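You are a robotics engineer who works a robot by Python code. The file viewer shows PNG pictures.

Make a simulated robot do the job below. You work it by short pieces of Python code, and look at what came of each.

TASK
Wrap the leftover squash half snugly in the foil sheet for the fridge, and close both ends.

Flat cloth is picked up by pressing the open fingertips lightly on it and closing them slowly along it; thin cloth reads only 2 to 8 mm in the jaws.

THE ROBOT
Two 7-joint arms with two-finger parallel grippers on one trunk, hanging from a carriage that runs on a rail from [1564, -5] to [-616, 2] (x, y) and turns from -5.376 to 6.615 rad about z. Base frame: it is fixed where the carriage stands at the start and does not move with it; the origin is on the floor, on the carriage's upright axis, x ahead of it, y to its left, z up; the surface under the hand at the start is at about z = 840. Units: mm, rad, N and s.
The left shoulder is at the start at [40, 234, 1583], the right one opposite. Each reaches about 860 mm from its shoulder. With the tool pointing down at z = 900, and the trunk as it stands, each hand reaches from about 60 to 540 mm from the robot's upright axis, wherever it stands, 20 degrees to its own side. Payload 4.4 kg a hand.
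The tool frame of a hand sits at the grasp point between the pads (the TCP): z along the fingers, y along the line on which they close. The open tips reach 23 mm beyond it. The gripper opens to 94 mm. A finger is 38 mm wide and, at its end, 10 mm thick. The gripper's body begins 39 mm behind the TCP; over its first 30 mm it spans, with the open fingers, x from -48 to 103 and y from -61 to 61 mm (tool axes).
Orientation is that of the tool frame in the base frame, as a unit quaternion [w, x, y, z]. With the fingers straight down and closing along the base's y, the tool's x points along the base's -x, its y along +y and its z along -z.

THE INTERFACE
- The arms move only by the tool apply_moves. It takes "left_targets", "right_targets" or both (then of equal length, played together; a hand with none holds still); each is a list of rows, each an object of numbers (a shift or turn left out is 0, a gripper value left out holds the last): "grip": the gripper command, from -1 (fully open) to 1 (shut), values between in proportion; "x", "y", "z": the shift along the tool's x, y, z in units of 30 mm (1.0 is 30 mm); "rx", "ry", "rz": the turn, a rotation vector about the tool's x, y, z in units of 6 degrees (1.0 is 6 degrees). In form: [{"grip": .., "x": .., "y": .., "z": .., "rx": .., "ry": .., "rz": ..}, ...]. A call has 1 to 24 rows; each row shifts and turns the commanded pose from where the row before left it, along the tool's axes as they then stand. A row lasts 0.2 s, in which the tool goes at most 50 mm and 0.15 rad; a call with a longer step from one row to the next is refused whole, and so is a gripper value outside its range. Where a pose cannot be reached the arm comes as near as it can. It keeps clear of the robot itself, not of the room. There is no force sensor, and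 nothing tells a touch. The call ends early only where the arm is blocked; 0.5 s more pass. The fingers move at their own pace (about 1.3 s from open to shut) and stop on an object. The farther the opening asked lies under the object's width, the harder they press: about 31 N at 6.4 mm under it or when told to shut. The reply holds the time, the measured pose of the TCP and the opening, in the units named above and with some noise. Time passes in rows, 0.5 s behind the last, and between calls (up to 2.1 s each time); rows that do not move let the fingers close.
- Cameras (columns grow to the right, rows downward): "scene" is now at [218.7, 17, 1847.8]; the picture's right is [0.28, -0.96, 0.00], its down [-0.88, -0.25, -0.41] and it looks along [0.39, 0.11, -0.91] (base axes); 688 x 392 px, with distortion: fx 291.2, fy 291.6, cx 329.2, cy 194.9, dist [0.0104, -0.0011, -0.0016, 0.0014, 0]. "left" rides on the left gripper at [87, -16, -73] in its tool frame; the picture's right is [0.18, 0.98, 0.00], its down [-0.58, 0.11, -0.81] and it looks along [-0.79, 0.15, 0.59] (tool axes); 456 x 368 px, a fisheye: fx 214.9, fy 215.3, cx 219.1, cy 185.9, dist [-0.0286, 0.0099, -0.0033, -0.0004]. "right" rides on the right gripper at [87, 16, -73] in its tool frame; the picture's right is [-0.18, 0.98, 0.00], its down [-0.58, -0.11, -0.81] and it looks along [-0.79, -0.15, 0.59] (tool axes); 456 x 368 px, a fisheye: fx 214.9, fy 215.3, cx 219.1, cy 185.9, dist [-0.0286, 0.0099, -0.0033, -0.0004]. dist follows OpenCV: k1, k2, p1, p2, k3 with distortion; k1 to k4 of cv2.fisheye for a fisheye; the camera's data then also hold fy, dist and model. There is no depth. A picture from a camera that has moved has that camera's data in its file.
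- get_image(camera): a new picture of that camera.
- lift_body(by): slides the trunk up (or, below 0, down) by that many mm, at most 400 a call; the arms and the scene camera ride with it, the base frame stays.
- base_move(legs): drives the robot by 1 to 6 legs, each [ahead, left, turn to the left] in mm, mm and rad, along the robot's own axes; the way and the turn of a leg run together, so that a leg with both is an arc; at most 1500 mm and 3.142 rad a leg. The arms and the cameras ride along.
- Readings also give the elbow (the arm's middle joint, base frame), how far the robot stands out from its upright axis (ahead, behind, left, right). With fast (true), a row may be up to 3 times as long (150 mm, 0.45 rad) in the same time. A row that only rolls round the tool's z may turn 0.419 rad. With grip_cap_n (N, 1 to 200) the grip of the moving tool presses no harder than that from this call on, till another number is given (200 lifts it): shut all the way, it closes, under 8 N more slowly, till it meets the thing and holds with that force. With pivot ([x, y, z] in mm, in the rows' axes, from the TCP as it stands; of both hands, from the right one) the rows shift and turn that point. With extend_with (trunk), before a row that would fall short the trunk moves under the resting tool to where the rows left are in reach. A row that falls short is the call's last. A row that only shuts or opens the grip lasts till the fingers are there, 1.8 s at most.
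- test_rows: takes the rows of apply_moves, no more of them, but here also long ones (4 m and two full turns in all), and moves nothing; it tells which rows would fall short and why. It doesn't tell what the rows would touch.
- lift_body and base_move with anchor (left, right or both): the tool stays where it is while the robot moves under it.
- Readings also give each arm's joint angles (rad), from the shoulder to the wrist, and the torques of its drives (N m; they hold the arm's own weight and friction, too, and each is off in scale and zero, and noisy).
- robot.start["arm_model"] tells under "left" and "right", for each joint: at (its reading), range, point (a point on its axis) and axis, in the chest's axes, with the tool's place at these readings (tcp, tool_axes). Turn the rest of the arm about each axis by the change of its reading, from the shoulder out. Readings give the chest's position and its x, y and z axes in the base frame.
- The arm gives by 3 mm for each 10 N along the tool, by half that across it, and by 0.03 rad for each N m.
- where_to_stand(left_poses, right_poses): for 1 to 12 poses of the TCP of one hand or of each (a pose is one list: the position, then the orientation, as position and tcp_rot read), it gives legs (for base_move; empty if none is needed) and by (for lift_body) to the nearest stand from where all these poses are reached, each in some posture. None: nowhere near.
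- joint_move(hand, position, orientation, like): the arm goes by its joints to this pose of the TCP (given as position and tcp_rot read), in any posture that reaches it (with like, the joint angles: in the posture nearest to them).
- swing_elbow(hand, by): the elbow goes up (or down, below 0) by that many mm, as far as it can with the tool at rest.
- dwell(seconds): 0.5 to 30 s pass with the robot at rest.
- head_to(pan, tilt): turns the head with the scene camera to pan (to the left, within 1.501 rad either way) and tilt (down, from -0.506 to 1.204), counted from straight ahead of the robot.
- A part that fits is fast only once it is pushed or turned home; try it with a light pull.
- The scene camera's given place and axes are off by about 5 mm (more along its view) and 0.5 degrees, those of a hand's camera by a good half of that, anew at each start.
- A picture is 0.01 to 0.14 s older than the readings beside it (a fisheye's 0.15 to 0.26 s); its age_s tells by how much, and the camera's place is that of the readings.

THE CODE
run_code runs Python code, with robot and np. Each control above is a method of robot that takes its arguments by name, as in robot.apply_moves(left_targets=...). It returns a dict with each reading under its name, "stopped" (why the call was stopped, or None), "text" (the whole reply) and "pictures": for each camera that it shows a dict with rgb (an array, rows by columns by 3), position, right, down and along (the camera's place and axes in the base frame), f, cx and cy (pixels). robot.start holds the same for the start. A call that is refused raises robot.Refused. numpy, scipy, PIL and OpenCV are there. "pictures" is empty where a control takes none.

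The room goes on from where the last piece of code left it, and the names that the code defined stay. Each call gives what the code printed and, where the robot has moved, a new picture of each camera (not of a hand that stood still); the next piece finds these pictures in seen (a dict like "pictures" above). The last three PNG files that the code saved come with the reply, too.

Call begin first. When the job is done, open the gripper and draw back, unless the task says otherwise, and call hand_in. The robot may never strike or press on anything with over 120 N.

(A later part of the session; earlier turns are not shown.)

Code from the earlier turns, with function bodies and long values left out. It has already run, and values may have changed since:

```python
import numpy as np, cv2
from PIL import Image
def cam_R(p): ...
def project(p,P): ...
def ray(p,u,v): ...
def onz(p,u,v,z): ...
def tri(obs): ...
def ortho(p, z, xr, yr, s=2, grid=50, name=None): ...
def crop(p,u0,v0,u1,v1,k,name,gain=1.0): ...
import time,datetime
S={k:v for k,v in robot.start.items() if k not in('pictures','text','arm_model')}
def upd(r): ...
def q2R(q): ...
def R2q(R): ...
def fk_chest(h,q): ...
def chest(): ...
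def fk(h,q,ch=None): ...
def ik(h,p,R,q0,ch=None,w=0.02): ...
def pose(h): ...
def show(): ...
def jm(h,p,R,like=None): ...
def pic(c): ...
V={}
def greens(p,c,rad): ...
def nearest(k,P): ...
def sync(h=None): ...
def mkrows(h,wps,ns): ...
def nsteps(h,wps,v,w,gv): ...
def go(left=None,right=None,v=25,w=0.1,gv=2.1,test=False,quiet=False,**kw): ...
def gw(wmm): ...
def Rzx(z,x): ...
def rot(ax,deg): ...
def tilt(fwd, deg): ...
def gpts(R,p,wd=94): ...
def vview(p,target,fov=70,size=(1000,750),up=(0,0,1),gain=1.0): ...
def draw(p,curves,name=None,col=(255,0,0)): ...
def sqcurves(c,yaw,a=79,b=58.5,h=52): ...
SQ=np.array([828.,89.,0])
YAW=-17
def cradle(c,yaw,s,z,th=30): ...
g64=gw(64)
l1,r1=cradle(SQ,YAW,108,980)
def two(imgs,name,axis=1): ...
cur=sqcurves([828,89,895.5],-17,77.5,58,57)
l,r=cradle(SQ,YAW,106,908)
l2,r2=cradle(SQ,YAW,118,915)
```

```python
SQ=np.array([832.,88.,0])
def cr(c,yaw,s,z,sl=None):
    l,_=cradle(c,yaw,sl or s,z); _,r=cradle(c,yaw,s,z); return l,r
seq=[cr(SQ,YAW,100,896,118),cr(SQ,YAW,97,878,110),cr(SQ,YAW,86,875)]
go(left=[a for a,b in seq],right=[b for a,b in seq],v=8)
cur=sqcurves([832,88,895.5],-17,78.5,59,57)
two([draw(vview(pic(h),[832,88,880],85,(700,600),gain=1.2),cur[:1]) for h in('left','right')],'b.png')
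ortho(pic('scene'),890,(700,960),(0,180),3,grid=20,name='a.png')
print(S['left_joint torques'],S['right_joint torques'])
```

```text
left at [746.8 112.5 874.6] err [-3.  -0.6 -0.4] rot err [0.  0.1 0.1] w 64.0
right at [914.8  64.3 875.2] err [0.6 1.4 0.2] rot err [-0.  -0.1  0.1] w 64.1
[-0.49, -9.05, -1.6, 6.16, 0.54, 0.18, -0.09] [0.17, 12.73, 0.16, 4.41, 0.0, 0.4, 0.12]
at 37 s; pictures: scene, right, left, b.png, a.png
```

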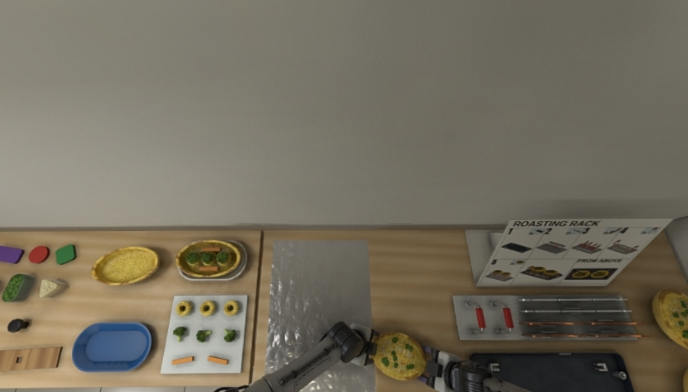

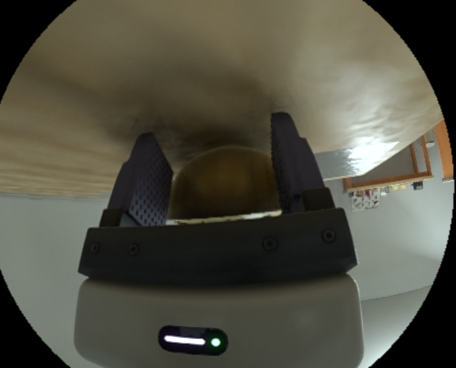

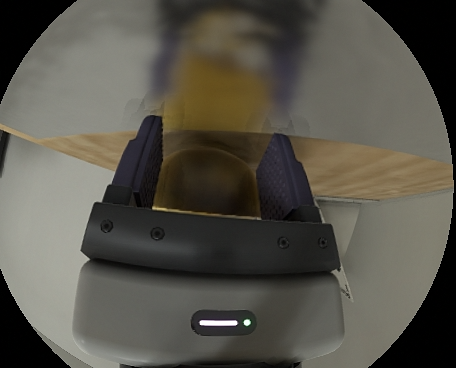

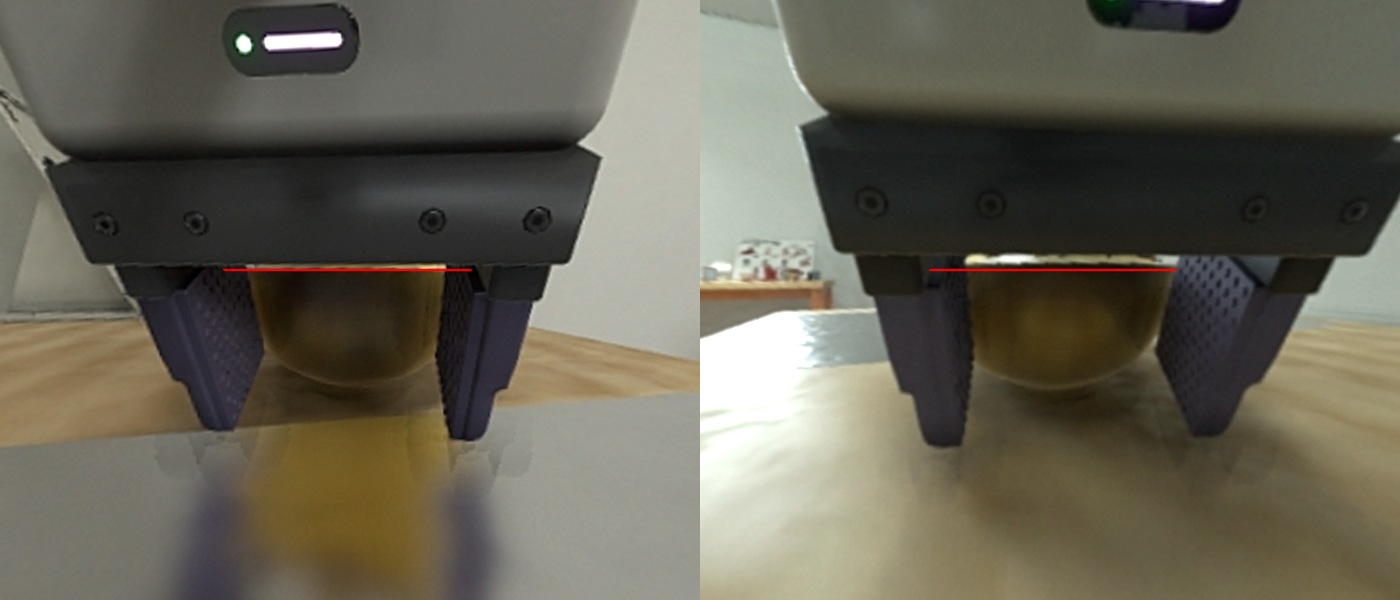

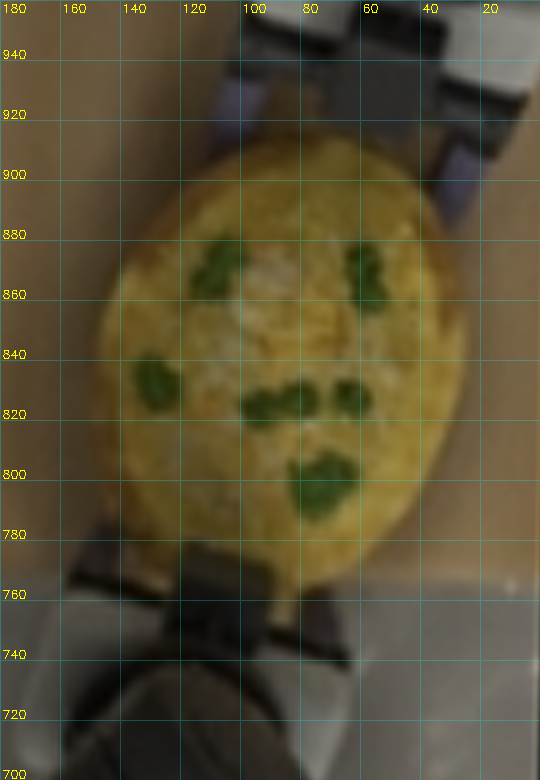

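```python
def sep():
    return np.linalg.norm(pose('left')[0]-pose('right')[0])/2
l,r=cr(SQ,YAW,80,875); go(left=[l,l],right=[r,r],v=3); print(sep(),S['left_joint torques'],S['right_joint torques'])
l,r=cr(SQ,YAW,78.5,890); go(left=[l,l],right=[r,r],v=4); print(sep(),S['left_joint torques'],S['right_joint torques'])
two([draw(vview(pic(h),[832,88,880],85,(700,600),gain=1.2),cur[:1]) for h in('left','right')],'b.png')
ortho(pic('scene'),905,(700,960),(0,180),3,grid=20,name='a.png')
```

```text
left at [749.6 112.2 875.5] err [-5.9  0.8  0.5] rot err [-0.   0.2  0.3] w 64.4
right at [913.   60.8 875.1] err [ 4.5 -3.8  0.1] rot err [-0.3 -0.5  0.3] w 64.9
85.64706649967644 [-2.25, -13.47, -3.68, 7.31, 1.16, 0.5, -0.25] [2.08, 5.52, 1.88, 8.71, 0.06, 1.14, 0.12]
left at [749.8 113.2 887.2] err [-7.1  2.2 -2.8] rot err [0.  0.3 0.2] w 64.5
right at [912.8  62.8 889.6] err [ 5.7 -2.2 -0.4] rot err [-0.2 -0.6  0.2] w 64.8
85.31547339140772 [-2.59, -14.94, -4.49, 8.79, 1.55, 0.8, -0.21] [2.05, 5.12, 1.95, 10.22, -0.04, 1.42, 0.25]
at 40 s; pictures: scene, right, left, b.png, a.png
```

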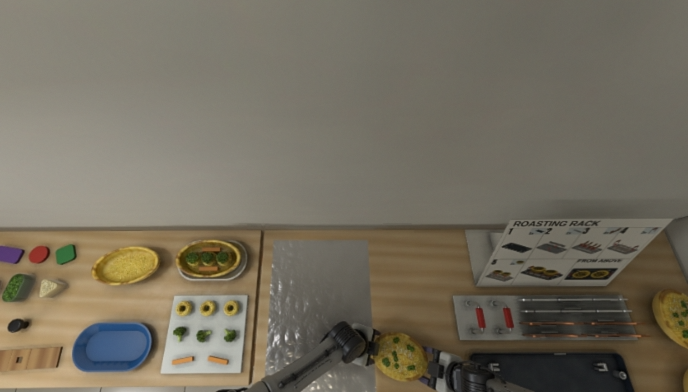

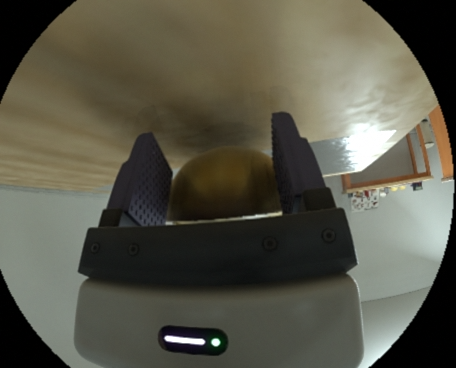

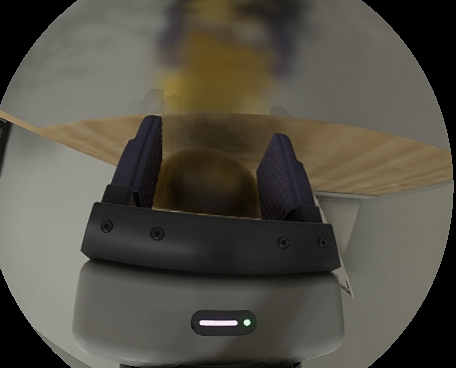

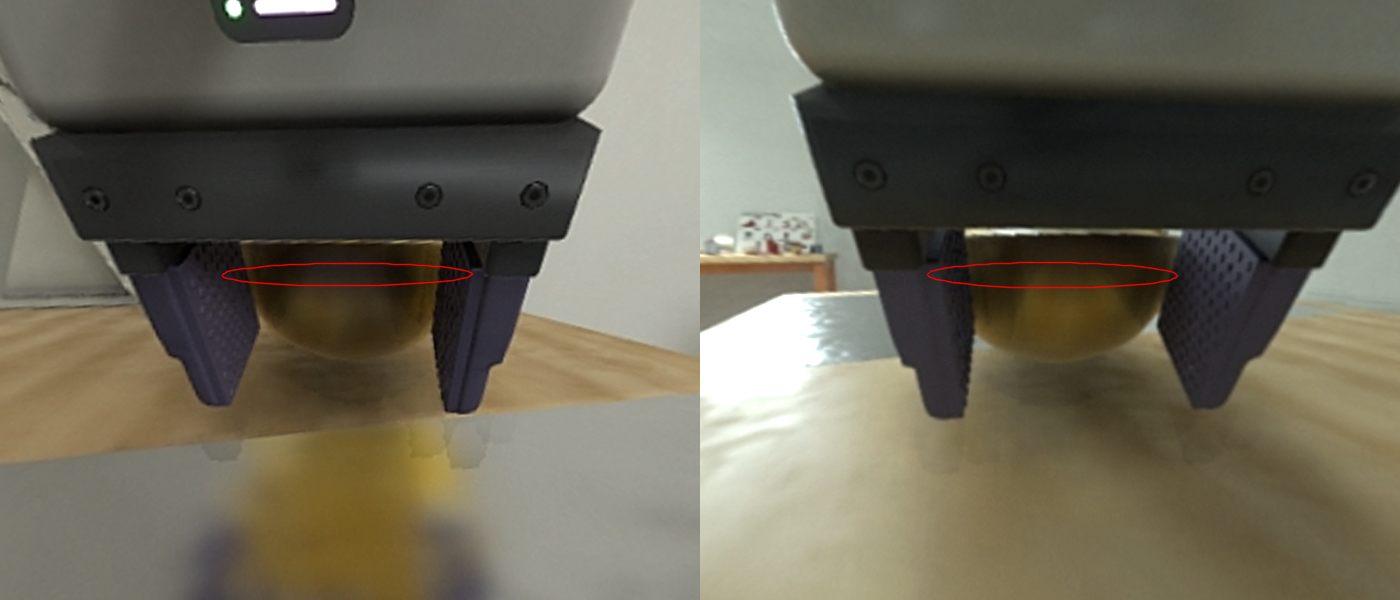

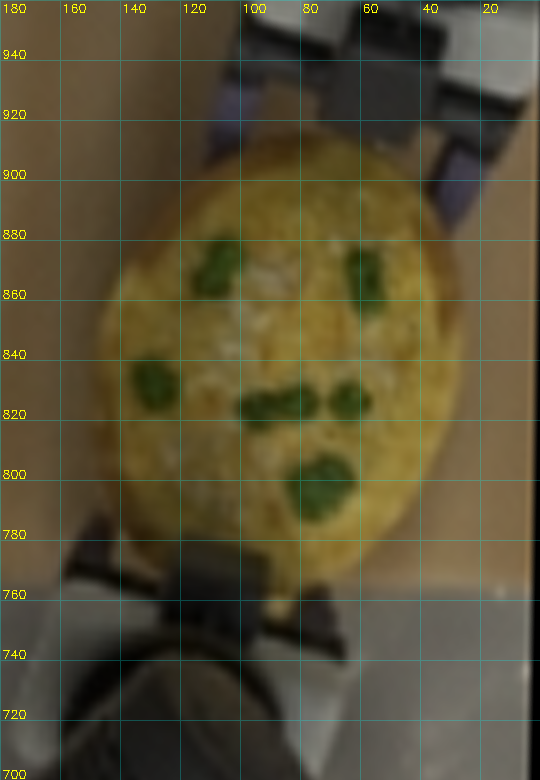

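```python
FC=np.array([607.,166.,0])
seq=[cr(SQ,YAW,80.5,905)]
for t in np.linspace(0,1,9)[1:]:
    s_=t*t*(3-2*t); seq.append(cr(SQ+(FC-SQ)*s_,YAW*(1-s_),80.5,905))
seq.append(seq[-1])
t0=time.time()
go(left=[a for a,b in seq],right=[b for a,b in seq],v=12); print(sep(),time.time()-t0); show()
two([vview(pic(h),[607,166,880],85,(700,600),gain=1.2) ['rgb'] for h in('left','right')],'b.png')
ortho(pic('scene'),920,(420,800),(0,440),2,grid=20,name='a.png')
```

```text
left at [522.7 165.  903.1] err [-3.8 -1.  -1.9] rot err [0.1 0.2 0.5] w 64.5
right at [692.4 165.4 902.5] err [ 4.9 -0.6 -2.5] rot err [-0.2 -0.6  0.3] w 64.5
84.85076605429084 7.639686822891235
left [522.7 165.  903.1] z [ 0.5   0.01 -0.87] y [-0.01  1.    0.  ] x [-0.87 -0.01 -0.5 ] w 64.5 
   q [-0.257, 0.449, -0.764, 1.508, 0.71, -0.703, -1.143] elb [259.9, -22.4, 1243.9]
right [692.4 165.4 902.5] z [-0.49 -0.   -0.87] y [ 0. -1.  0.] x [ 0.87  0.   -0.49] w 64.5 
   q [0.45, 0.457, -1.911, 1.463, 0.271, -0.408, 0.141] elb [1014.6, 174.5, 1264.8]
t 45.9 base [637.9, -3.7, 1.551] out [266.0, 106.0, 461.0, 453.0] chest [635.9, -2.6, 1582.5]
at 46 s; pictures: scene, right, left, b.png, a.png
```

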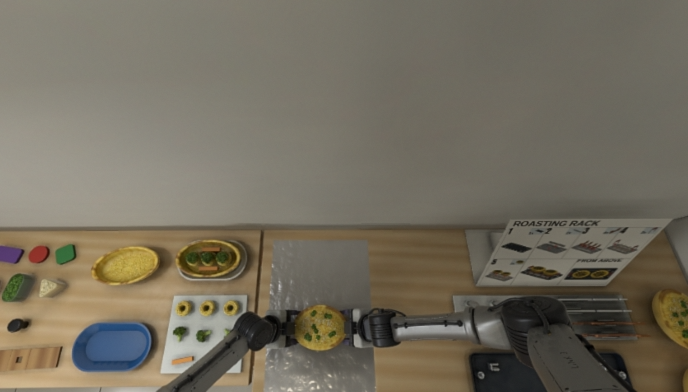

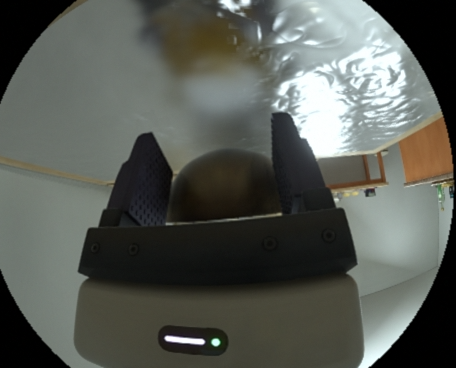

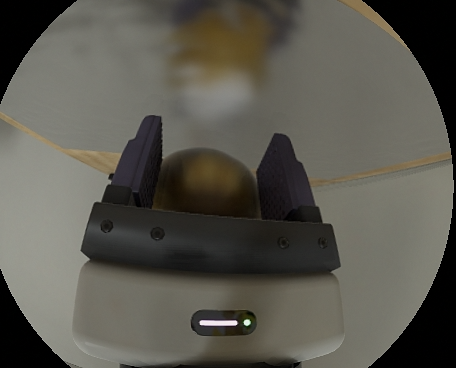

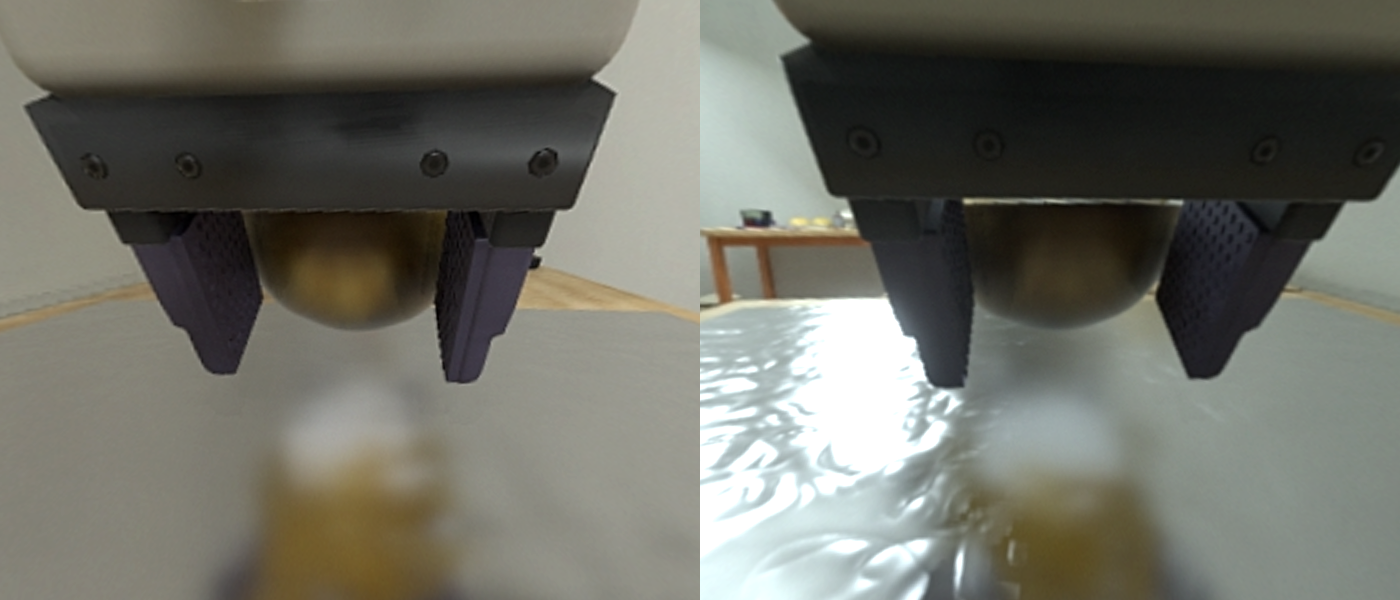

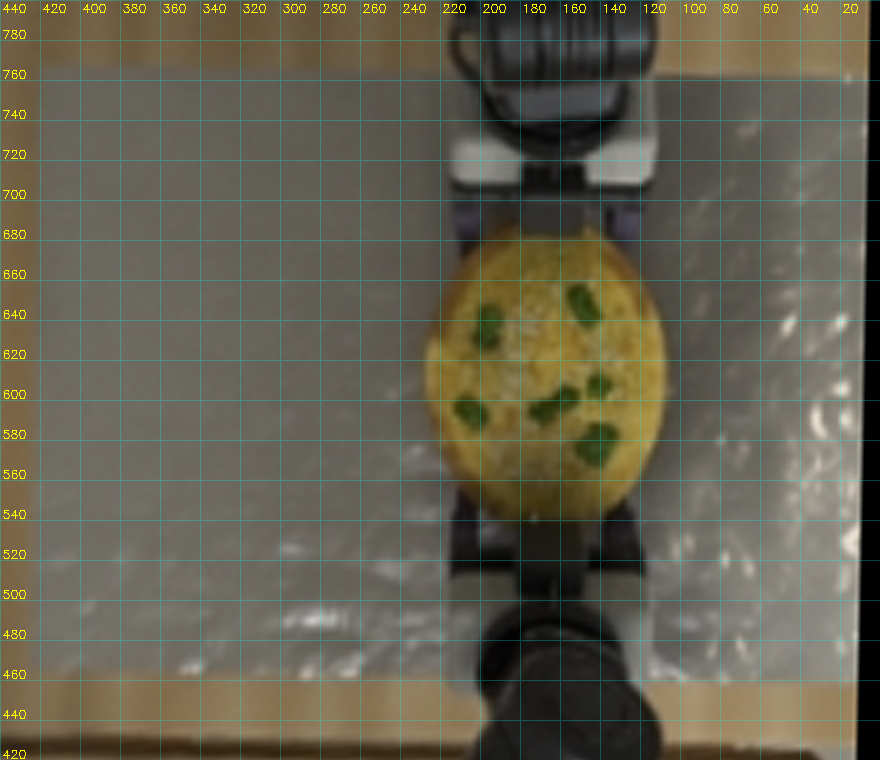

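```python
seq=[cr(FC,0,80.5,885),cr(FC,0,80.5,876),cr(FC,0,80.5,876)]
go(left=[a for a,b in seq],right=[b for a,b in seq],v=5)
seq=[cr(FC,0,88,875)]
go(left=[a for a,b in seq],right=[b for a,b in seq],v=2)
l,r=cr(FC,0,96,877); l2,r2=cr(FC,0,100,905); l3,r3=cr(FC,0,140,960)
go(left=[l+(-1,),l+(-1,),l2,l3],right=[r+(-1,),r+(-1,),r2,r3],v=12,gv=0.2)
upd(robot.dwell(seconds=1.5))
cur=sqcurves([607,166,896],0,80,60,57)
two([draw(vview(pic(h),[607,166,880],70,(700,600),gain=1.2),cur[:1]) for h in('left','right')],'b.png')
ortho(pic('scene'),896,(420,800),(0,440),2,grid=20,name='a.png')
```

```text
left at [522.7 165.2 877.9] err [-3.8 -0.8  1.9] rot err [0.1 0.2 0.5] w 64.5
right at [692.7 164.9 873.7] err [ 5.2 -1.1 -2.3] rot err [-0.2 -0.5  0.4] w 64.6
left at [518.1 164.8 877.1] err [-0.9 -1.2  2.1] rot err [ 0.  -0.  -0.1] w 63.8
right at [695.8 166.4 872.8] err [ 0.8  0.4 -2.2] rot err [ 0.  0. -0.] w 64.0
left at [467.  165.5 960.4] err [ 0.  -0.5  0.4] rot err [-0.  -0.1 -0. ] w 93.7
right at [746.8 165.9 959.5] err [-0.2 -0.1 -0.5] rot err [ 0.  0. -0.] w 93.6
at 53 s; pictures: scene, right, left, b.png, a.png
```

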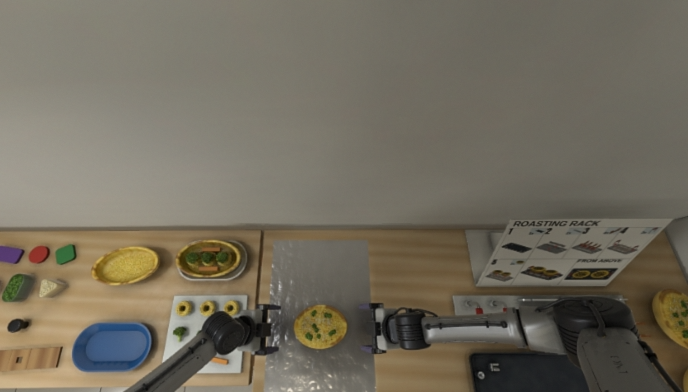

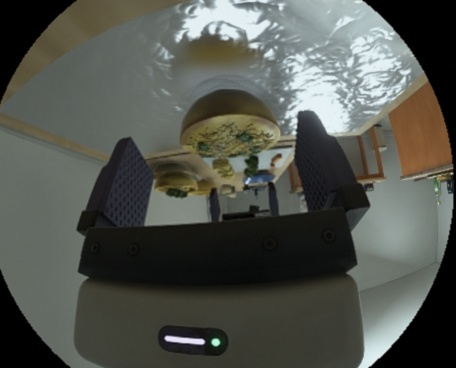

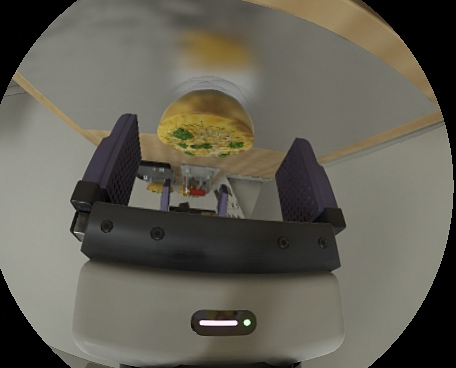

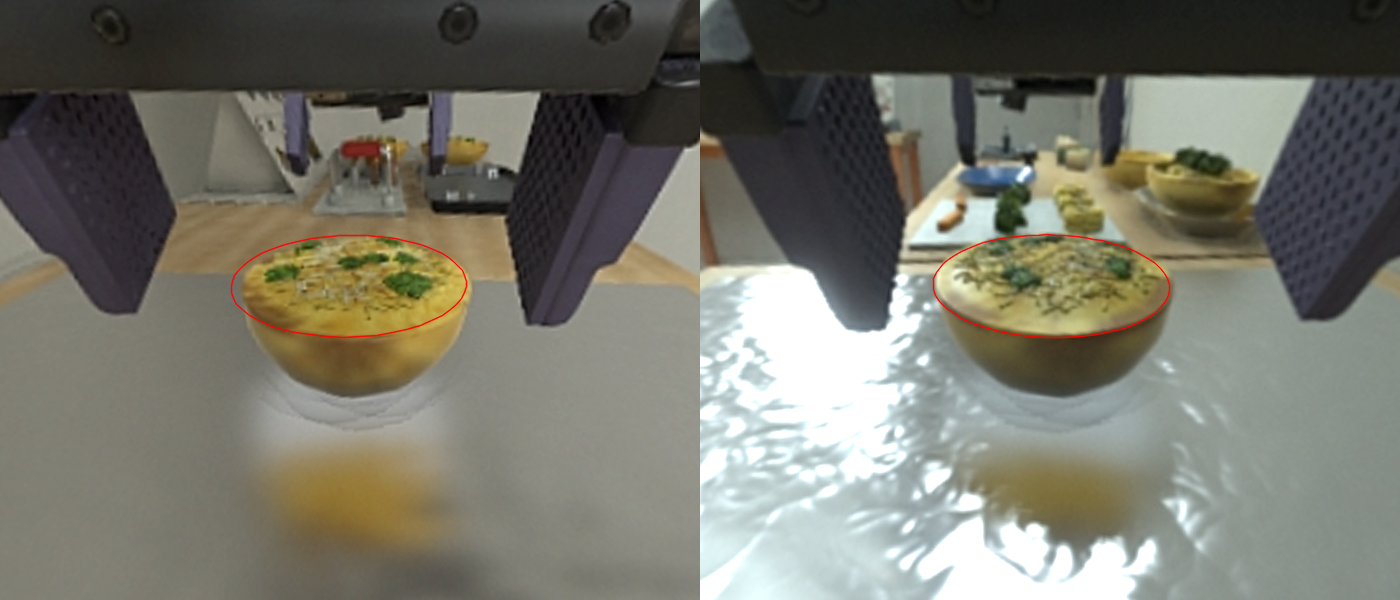

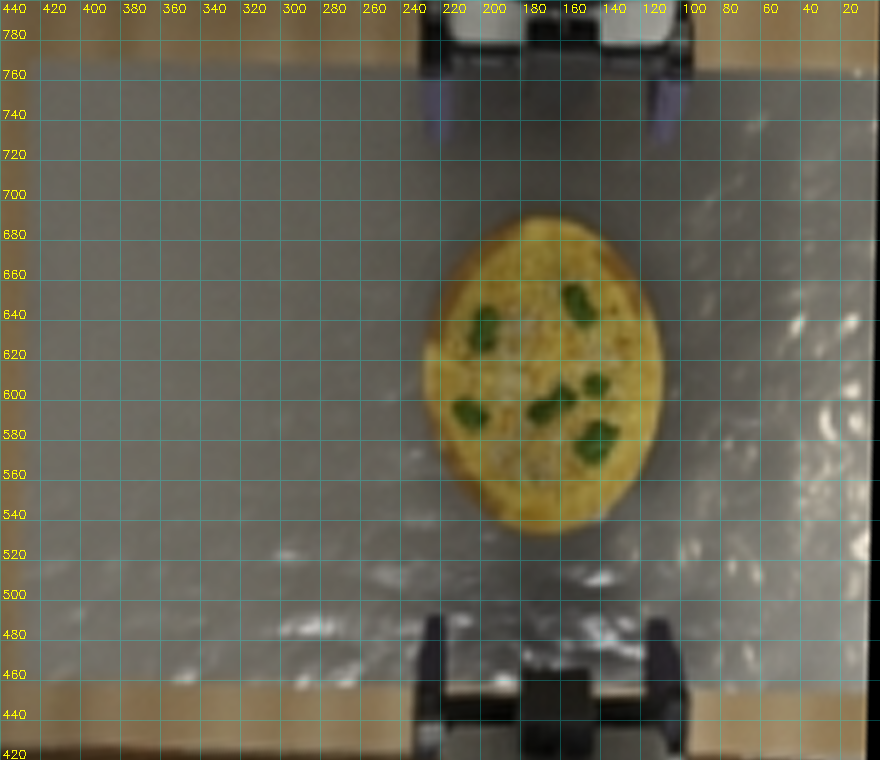

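```python
upd(robot.head_to(pan=1.5,tilt=1.2))
RLv=tilt([1,0],0); RRv=tilt([-1,0],0)
g50=gw(52)
go(left=[([500,60,980],RLv,g50),([527,-68,900])],right=[([714,60,980],RRv,g50),([687,-68,900])],v=30)
show()
two([ortho(pic(h),840,(420,800),(-160,100),2.2,grid=20) for h in('left','right')],'a.png')
```

```text
Traceback (most recent call last):
  File "code21", line 5, in <module>
    go(left=[([500,60,980],RLv,g50),([527,-68,900])],right=[([714,60,980],RRv,g50),([687,-68,900])],v=30)
    ~~^^^^^^^^^^^^^^^^^^^^^^^^^^^^^^^^^^^^^^^^^^^^^^^^^^^^^^^^^^^^^^^^^^^^^^^^^^^^^^^^^^^^^^^^^^^^^^^^^^^
  File "code9", line 37, in go
    ns=np.max([nsteps(h,W[h],v,w,gv) for h in W],0)
               ~~~~~~^^^^^^^^^^^^^^^
  File "code9", line 33, in nsteps
    out.append(max(1,int(np.ceil(max(np.linalg.norm(P-p)/v,Rot.from_matrix(R.T@RR).magnitude()/w,abs(G-g)/gv)-1e-6)))); p,R,g=P,RR,G
                                                                           ~~~^~~
ValueError: matmul: Input operand 1 does not have enough dimensions (has 0, gufunc core with signature (n?,k),(k,m?)->(n?,m?) requires 1)
at 55 s; pictures: scene
```

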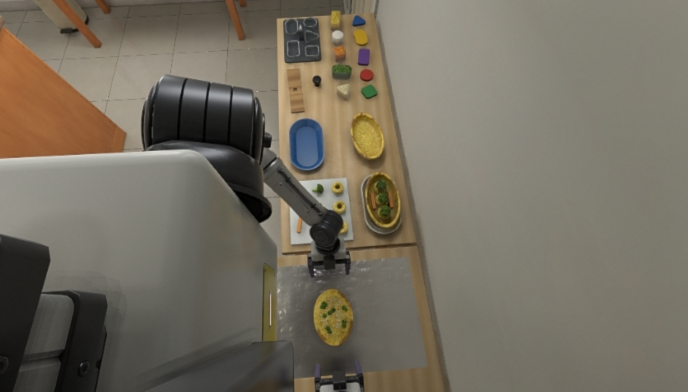

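```python
_go=go
def go(left=None,right=None,**kw):
    def fix(ww):
        if not ww: return ww
        return [(x,) if (len(x)==3 and all(np.isscalar(v) for v in x)) else x for x in ww]
    return _go(left=fix(left),right=fix(right),**kw)
upd(robot.head_to(pan=0,tilt=1.2))
go(left=[([500,60,980],RLv,g50),[527,-68,900]],right=[([714,60,980],RRv,g50),[687,-68,900]],v=30)
show()
two([ortho(pic(h),840,(420,800),(-160,100),2.2,grid=20) for h in('left','right')],'a.png')
```

```text
left at [526.7 -68.1 899.5] err [-0.3 -0.1 -0.5] rot err [-0.   0.2  0.1] w 51.8
right at [689.  -70.7 898.6] err [ 2.  -2.7 -1.4] rot err [ 0. -0. -0.] w 52.6
left [526.7 -68.1 899.5] z [-0. -0. -1.] y [-0.  1.  0.] x [-1. -0.  0.] w 51.8 
   q [-0.686, 0.297, -0.808, 1.546, -0.398, -0.906, -0.494] elb [311.1, -169.2, 1285.3]
right [689.  -70.7 898.6] z [ 0.  0. -1.] y [ 0. -1.  0.] x [1. 0. 0.] w 52.6 
   q [0.089, 0.283, -2.019, 1.47, -0.042, -1.178, 0.428] elb [949.7, 51.9, 1215.8]
t 60.2 base [637.9, -3.7, 1.551] out [266.0, 256.0, 403.0, 391.0] chest [635.7, -2.2, 1582.5]
at 60 s; pictures: scene, right, left, a.png
```

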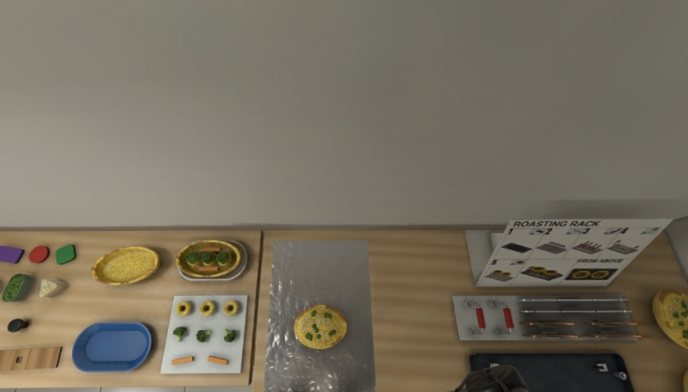

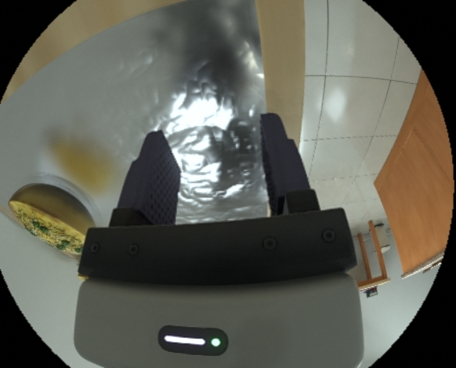

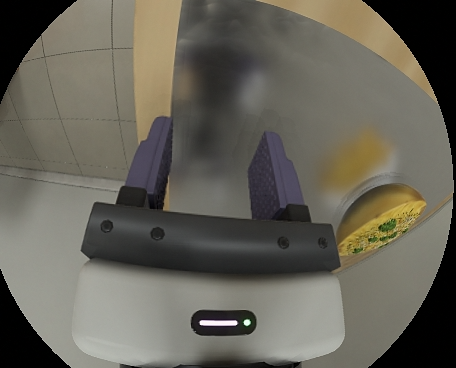

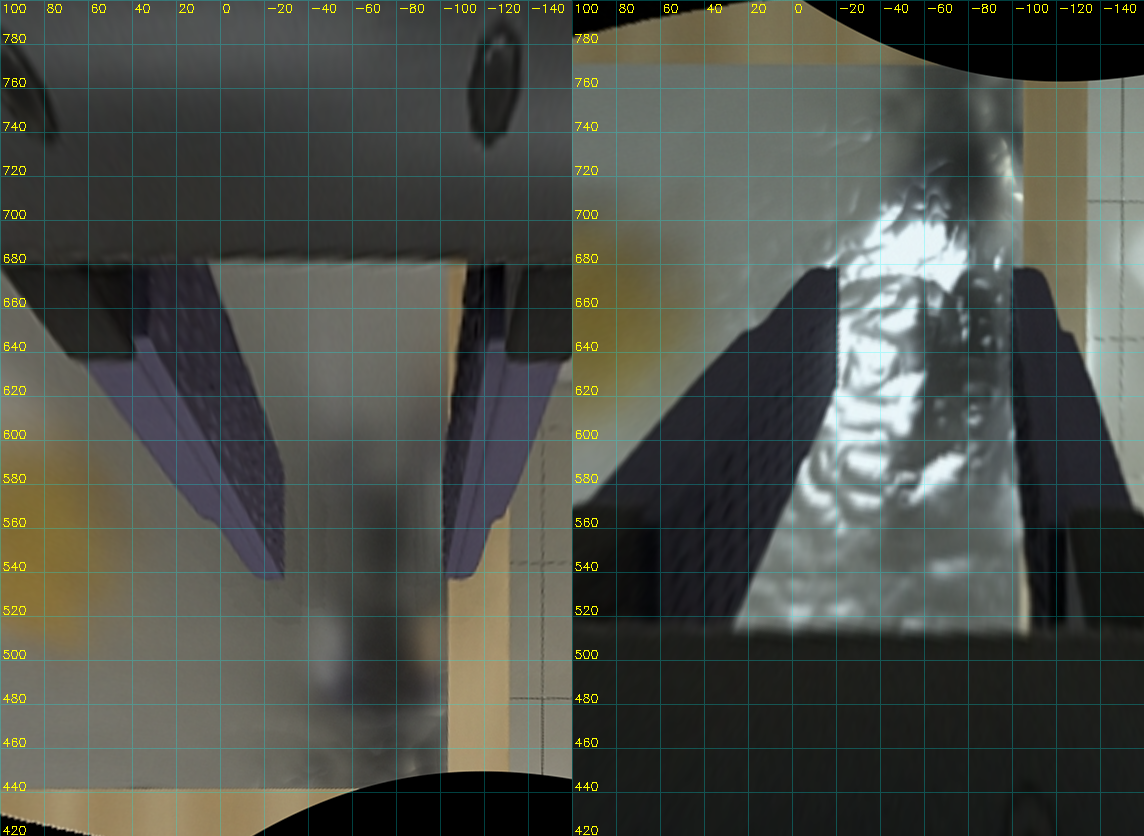

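```python
go(left=[[527,-67,872],[527,-67,872]],right=[[687,-67,872],[687,-67,872]],v=12)
for z in (868,866,864.5,863,861.5):
    go(left=[[527,-67,z]],right=[[687,-67,z]],quiet=True)
    print(z,pose('left')[0],pose('right')[0],S['left_joint torques'][:4],S['right_joint torques'][:4])
```

```text
left at [526.9 -68.4 872.4] err [-0.1 -1.4  0.4] rot err [-0.   0.2 -0. ] w 51.8
right at [687.8 -66.5 872.7] err [0.8 0.5 0.7] rot err [-0.1 -0.  -0. ] w 52.6
868 [526.8 -67.7 868.9] [688.  -66.1 869.4] [-9.29, -0.9, -2.08, 4.42] [-2.44, -2.98, -1.08, 6.09]
866 [524.6 -69.  867.7] [687.  -66.4 864.4] [-8.77, -1.15, -2.1, 4.26] [-2.96, -3.08, -0.85, 6.6]
864.5 [526.1 -67.5 864.8] [687.8 -65.6 865. ] [-9.21, -0.83, -2.13, 4.46] [-2.09, -2.87, -0.71, 6.15]
863 [526.1 -67.2 865. ] [687.7 -65.7 864.8] [-8.92, -1.12, -2.06, 3.88] [-2.81, -0.56, -0.51, 4.56]
861.5 [526.2 -67.1 864.9] [687.5 -65.8 864.8] [-8.45, -0.83, -1.99, 3.3] [-2.58, -2.33, -0.76, 3.17]
at 65 s; pictures: scene, right, left
```

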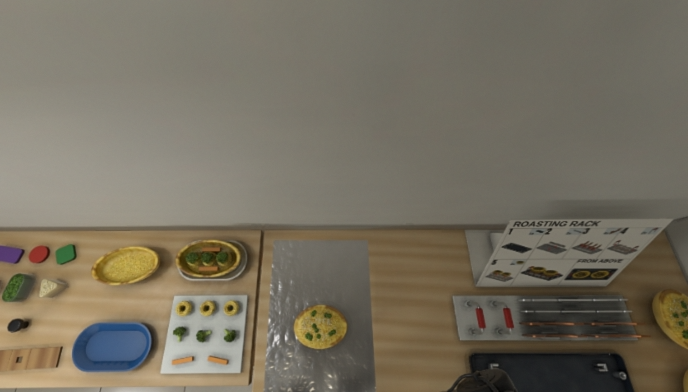

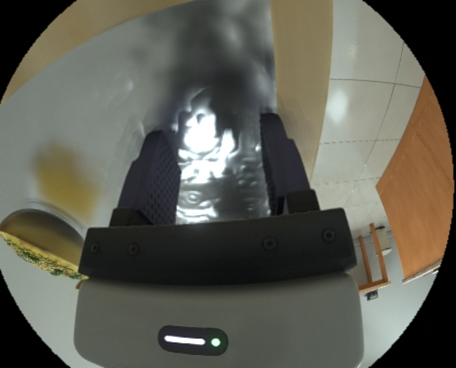

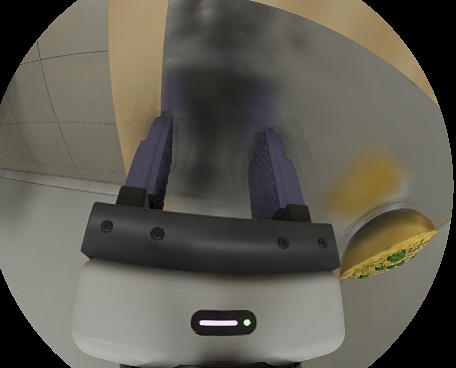

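```python
def views(target,fov=80,name='b.png',gain=1.2,size=(750,600),curves=(),hs=('left','right')):
    global PV
    PV={h:pic(h) for h in hs}
    two([draw(vview(PV[h],target[h] if isinstance(target,dict) else target,fov,size,gain=gain),curves) for h in hs],name)
t0=time.time()
go(left=[([527,-55,862.3],None,gw(28))],right=[([687,-55,862.3],None,gw(28))],v=1.5)
print(time.time()-t0)
views({'left':[540,-55,845],'right':[674,-55,845]},70)
```

```text
left at [527.5 -58.3 864.4] err [ 0.5 -3.3  2.1] rot err [-0.1 -0.  -0. ] w 27.9
right at [685.5 -56.5 863.1] err [-1.5 -1.5  0.8] rot err [-0.2  0.2 -0.1] w 25.7
16.02328062057495
at 68 s; pictures: scene, right, left, b.png
```

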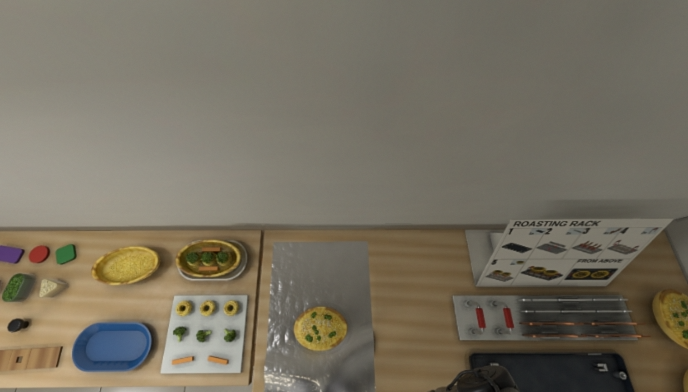

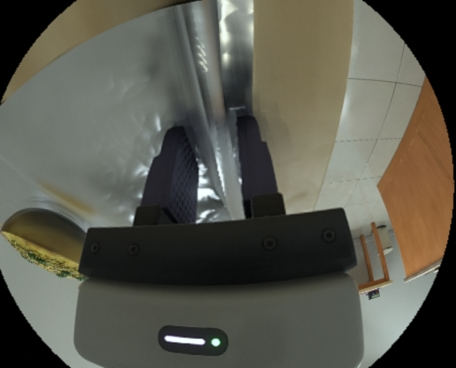

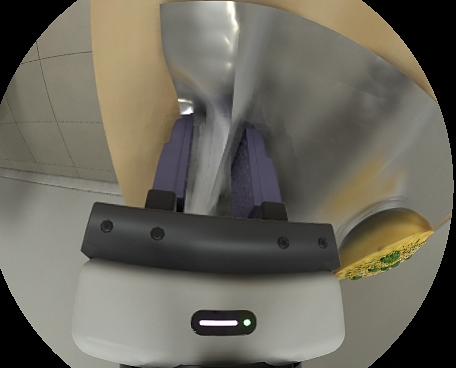

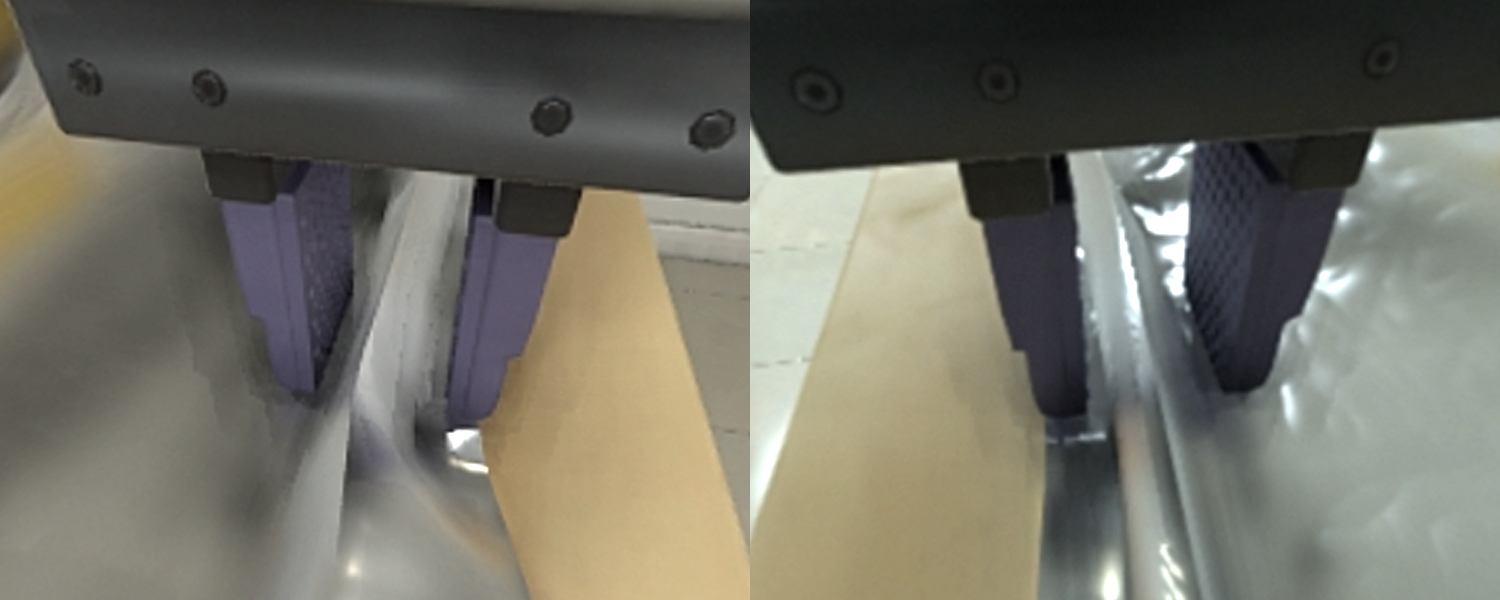

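```python
t0=time.time()
go(left=[([527,-44,862.8],None,gw(4)),([527,-44,863.5],None,1)],right=[([687,-44,862.8],None,gw(4)),([687,-44,863.5],None,1)],v=1.8)
go(left=[[527,-42,885]],right=[[687,-42,885]],v=7)
print(time.time()-t0)
views({'left':[540,-45,860],'right':[674,-45,860]},90)
```

```text
left at [527.3 -45.7 864.8] err [ 0.3 -1.7  1.3] rot err [-0.2  0.1 -0. ] w 1.8
right at [686.6 -44.3 865. ] err [-0.4 -0.3  1.5] rot err [-0.1  0.2 -0.5] w 1.5
left at [527.6 -43.2 888.1] err [ 0.6 -1.2  3.1] rot err [-0.2  0.1 -0. ] w 1.8
right at [687.5 -41.9 884. ] err [ 0.5  0.1 -1. ] rot err [ 0.   0.1 -0.3] w 1.5
24.884503602981567
at 72 s; pictures: scene, right, left, b.png
```

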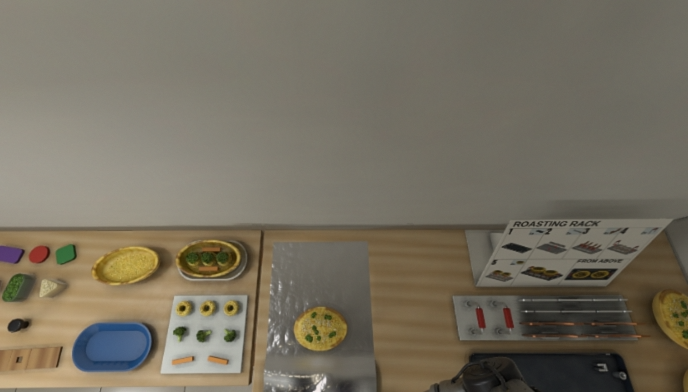

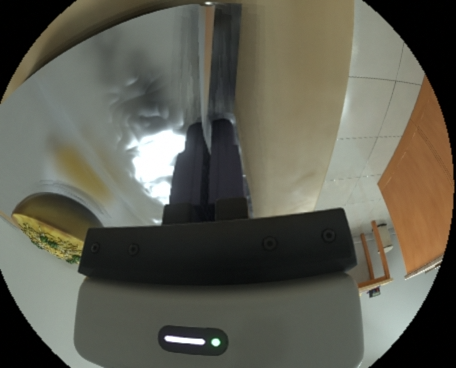

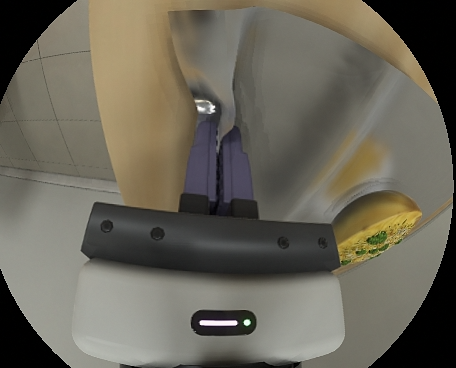

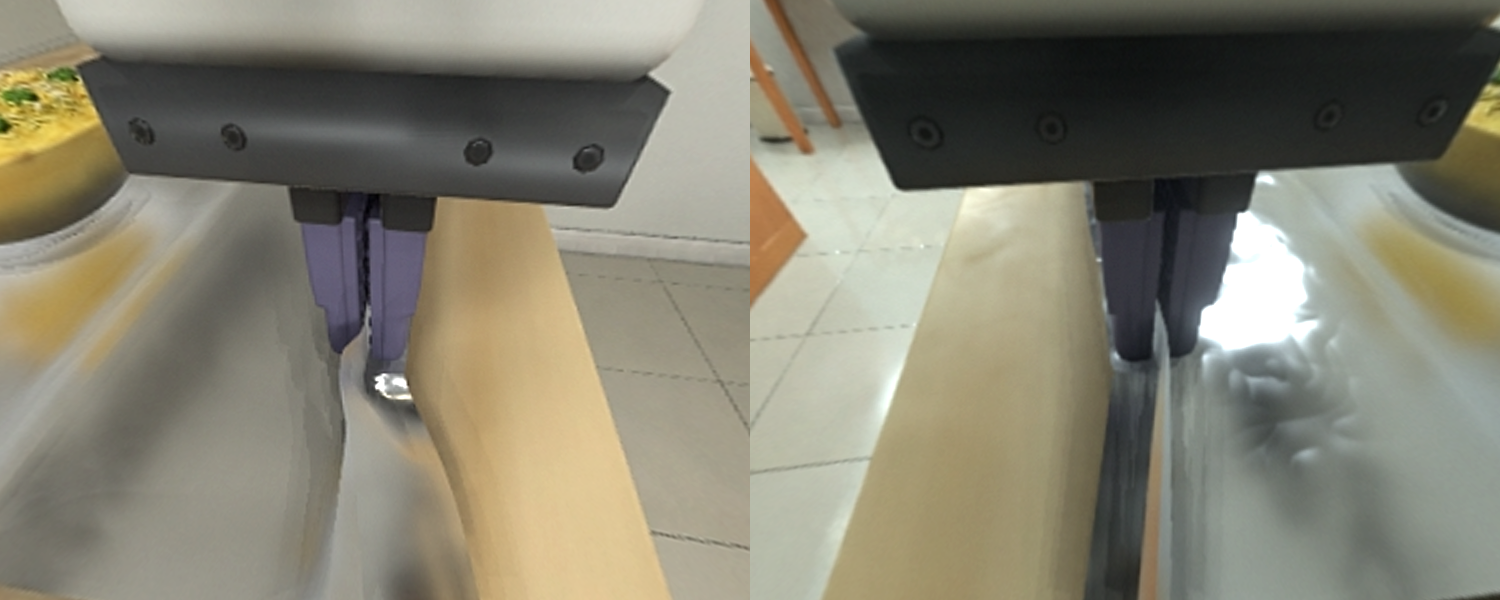

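```python
def wingpt(yc,L,ang,sg,R=59.,z0=841.):
    # sg=-1: wing starts on the -y side. returns the y,z of the fingertip
    if ang<=90:
        f=np.radians(ang); T=np.array([yc+sg*R*np.sin(f),z0+R*(1-np.cos(f))]); l=L-R*f
    else:
        f=np.radians(ang); T=np.array([yc+sg*R,z0+R]); l=L-R*np.pi/2
    return T+l*np.array([sg*np.cos(f),np.sin(f)])
def tipwp(h,x,yz,a):
    R=rot('x',a)@(RLv if h=='left' else RRv); return (np.array([x,yz[0],yz[1]])-23*R[:,2],R)
wl=[];wr=[]
for ang in (15,30,45,60,75,90):
    yz=wingpt(160,200,ang,-1); print(ang,yz.round())
    wl.append(tipwp('left',527,yz,0)); wr.append(tipwp('right',687,yz,0))
t0=time.time()
go(left=wl,right=wr,v=12); print(time.time()-t0); show()
views({'left':[600,120,900],'right':[614,120,900]},100)
crop(pic('scene'),240,230,420,392,6,'a.png',1.3)
```

```text
15 [-34. 891.]
30 [-16. 933.]
45 [ 10. 967.]
60 [ 40. 990.]
75 [  71. 1003.]
90 [ 101. 1007.]
left at [ 526.9   98.9 1031.5] err [-0.1 -2.1  1.2] rot err [-0.2 -0.   0. ] w 1.8
right at [ 686.1  101.3 1029.5] err [-0.9  0.3 -0.8] rot err [-0.1  0.2 -0.5] w 1.5
54.52877688407898
left [ 526.9   98.9 1031.5] z [ 0. -0. -1.] y [ 0.  1. -0.] x [-1.  0. -0.] w 1.8 
   q [-0.522, 0.356, -0.737, 2.072, -0.112, -1.461, -0.74] elb [289.2, -113.9, 1260.1]
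right [ 686.1  101.3 1029.5] z [-0. -0. -1.] y [-0.01 -1.    0.  ] x [ 1.   -0.01 -0.  ] w 1.5 
   q [0.414, 0.426, -1.862, 1.983, 0.281, -1.463, 0.232] elb [1000.6, 164.5, 1256.4]
t 76.8 base [637.9, -3.7, 1.551] out [266.0, 198.0, 422.0, 431.0] chest [635.7, -2.5, 1582.2]
at 77 s; pictures: scene, right, left, b.png, a.png
```

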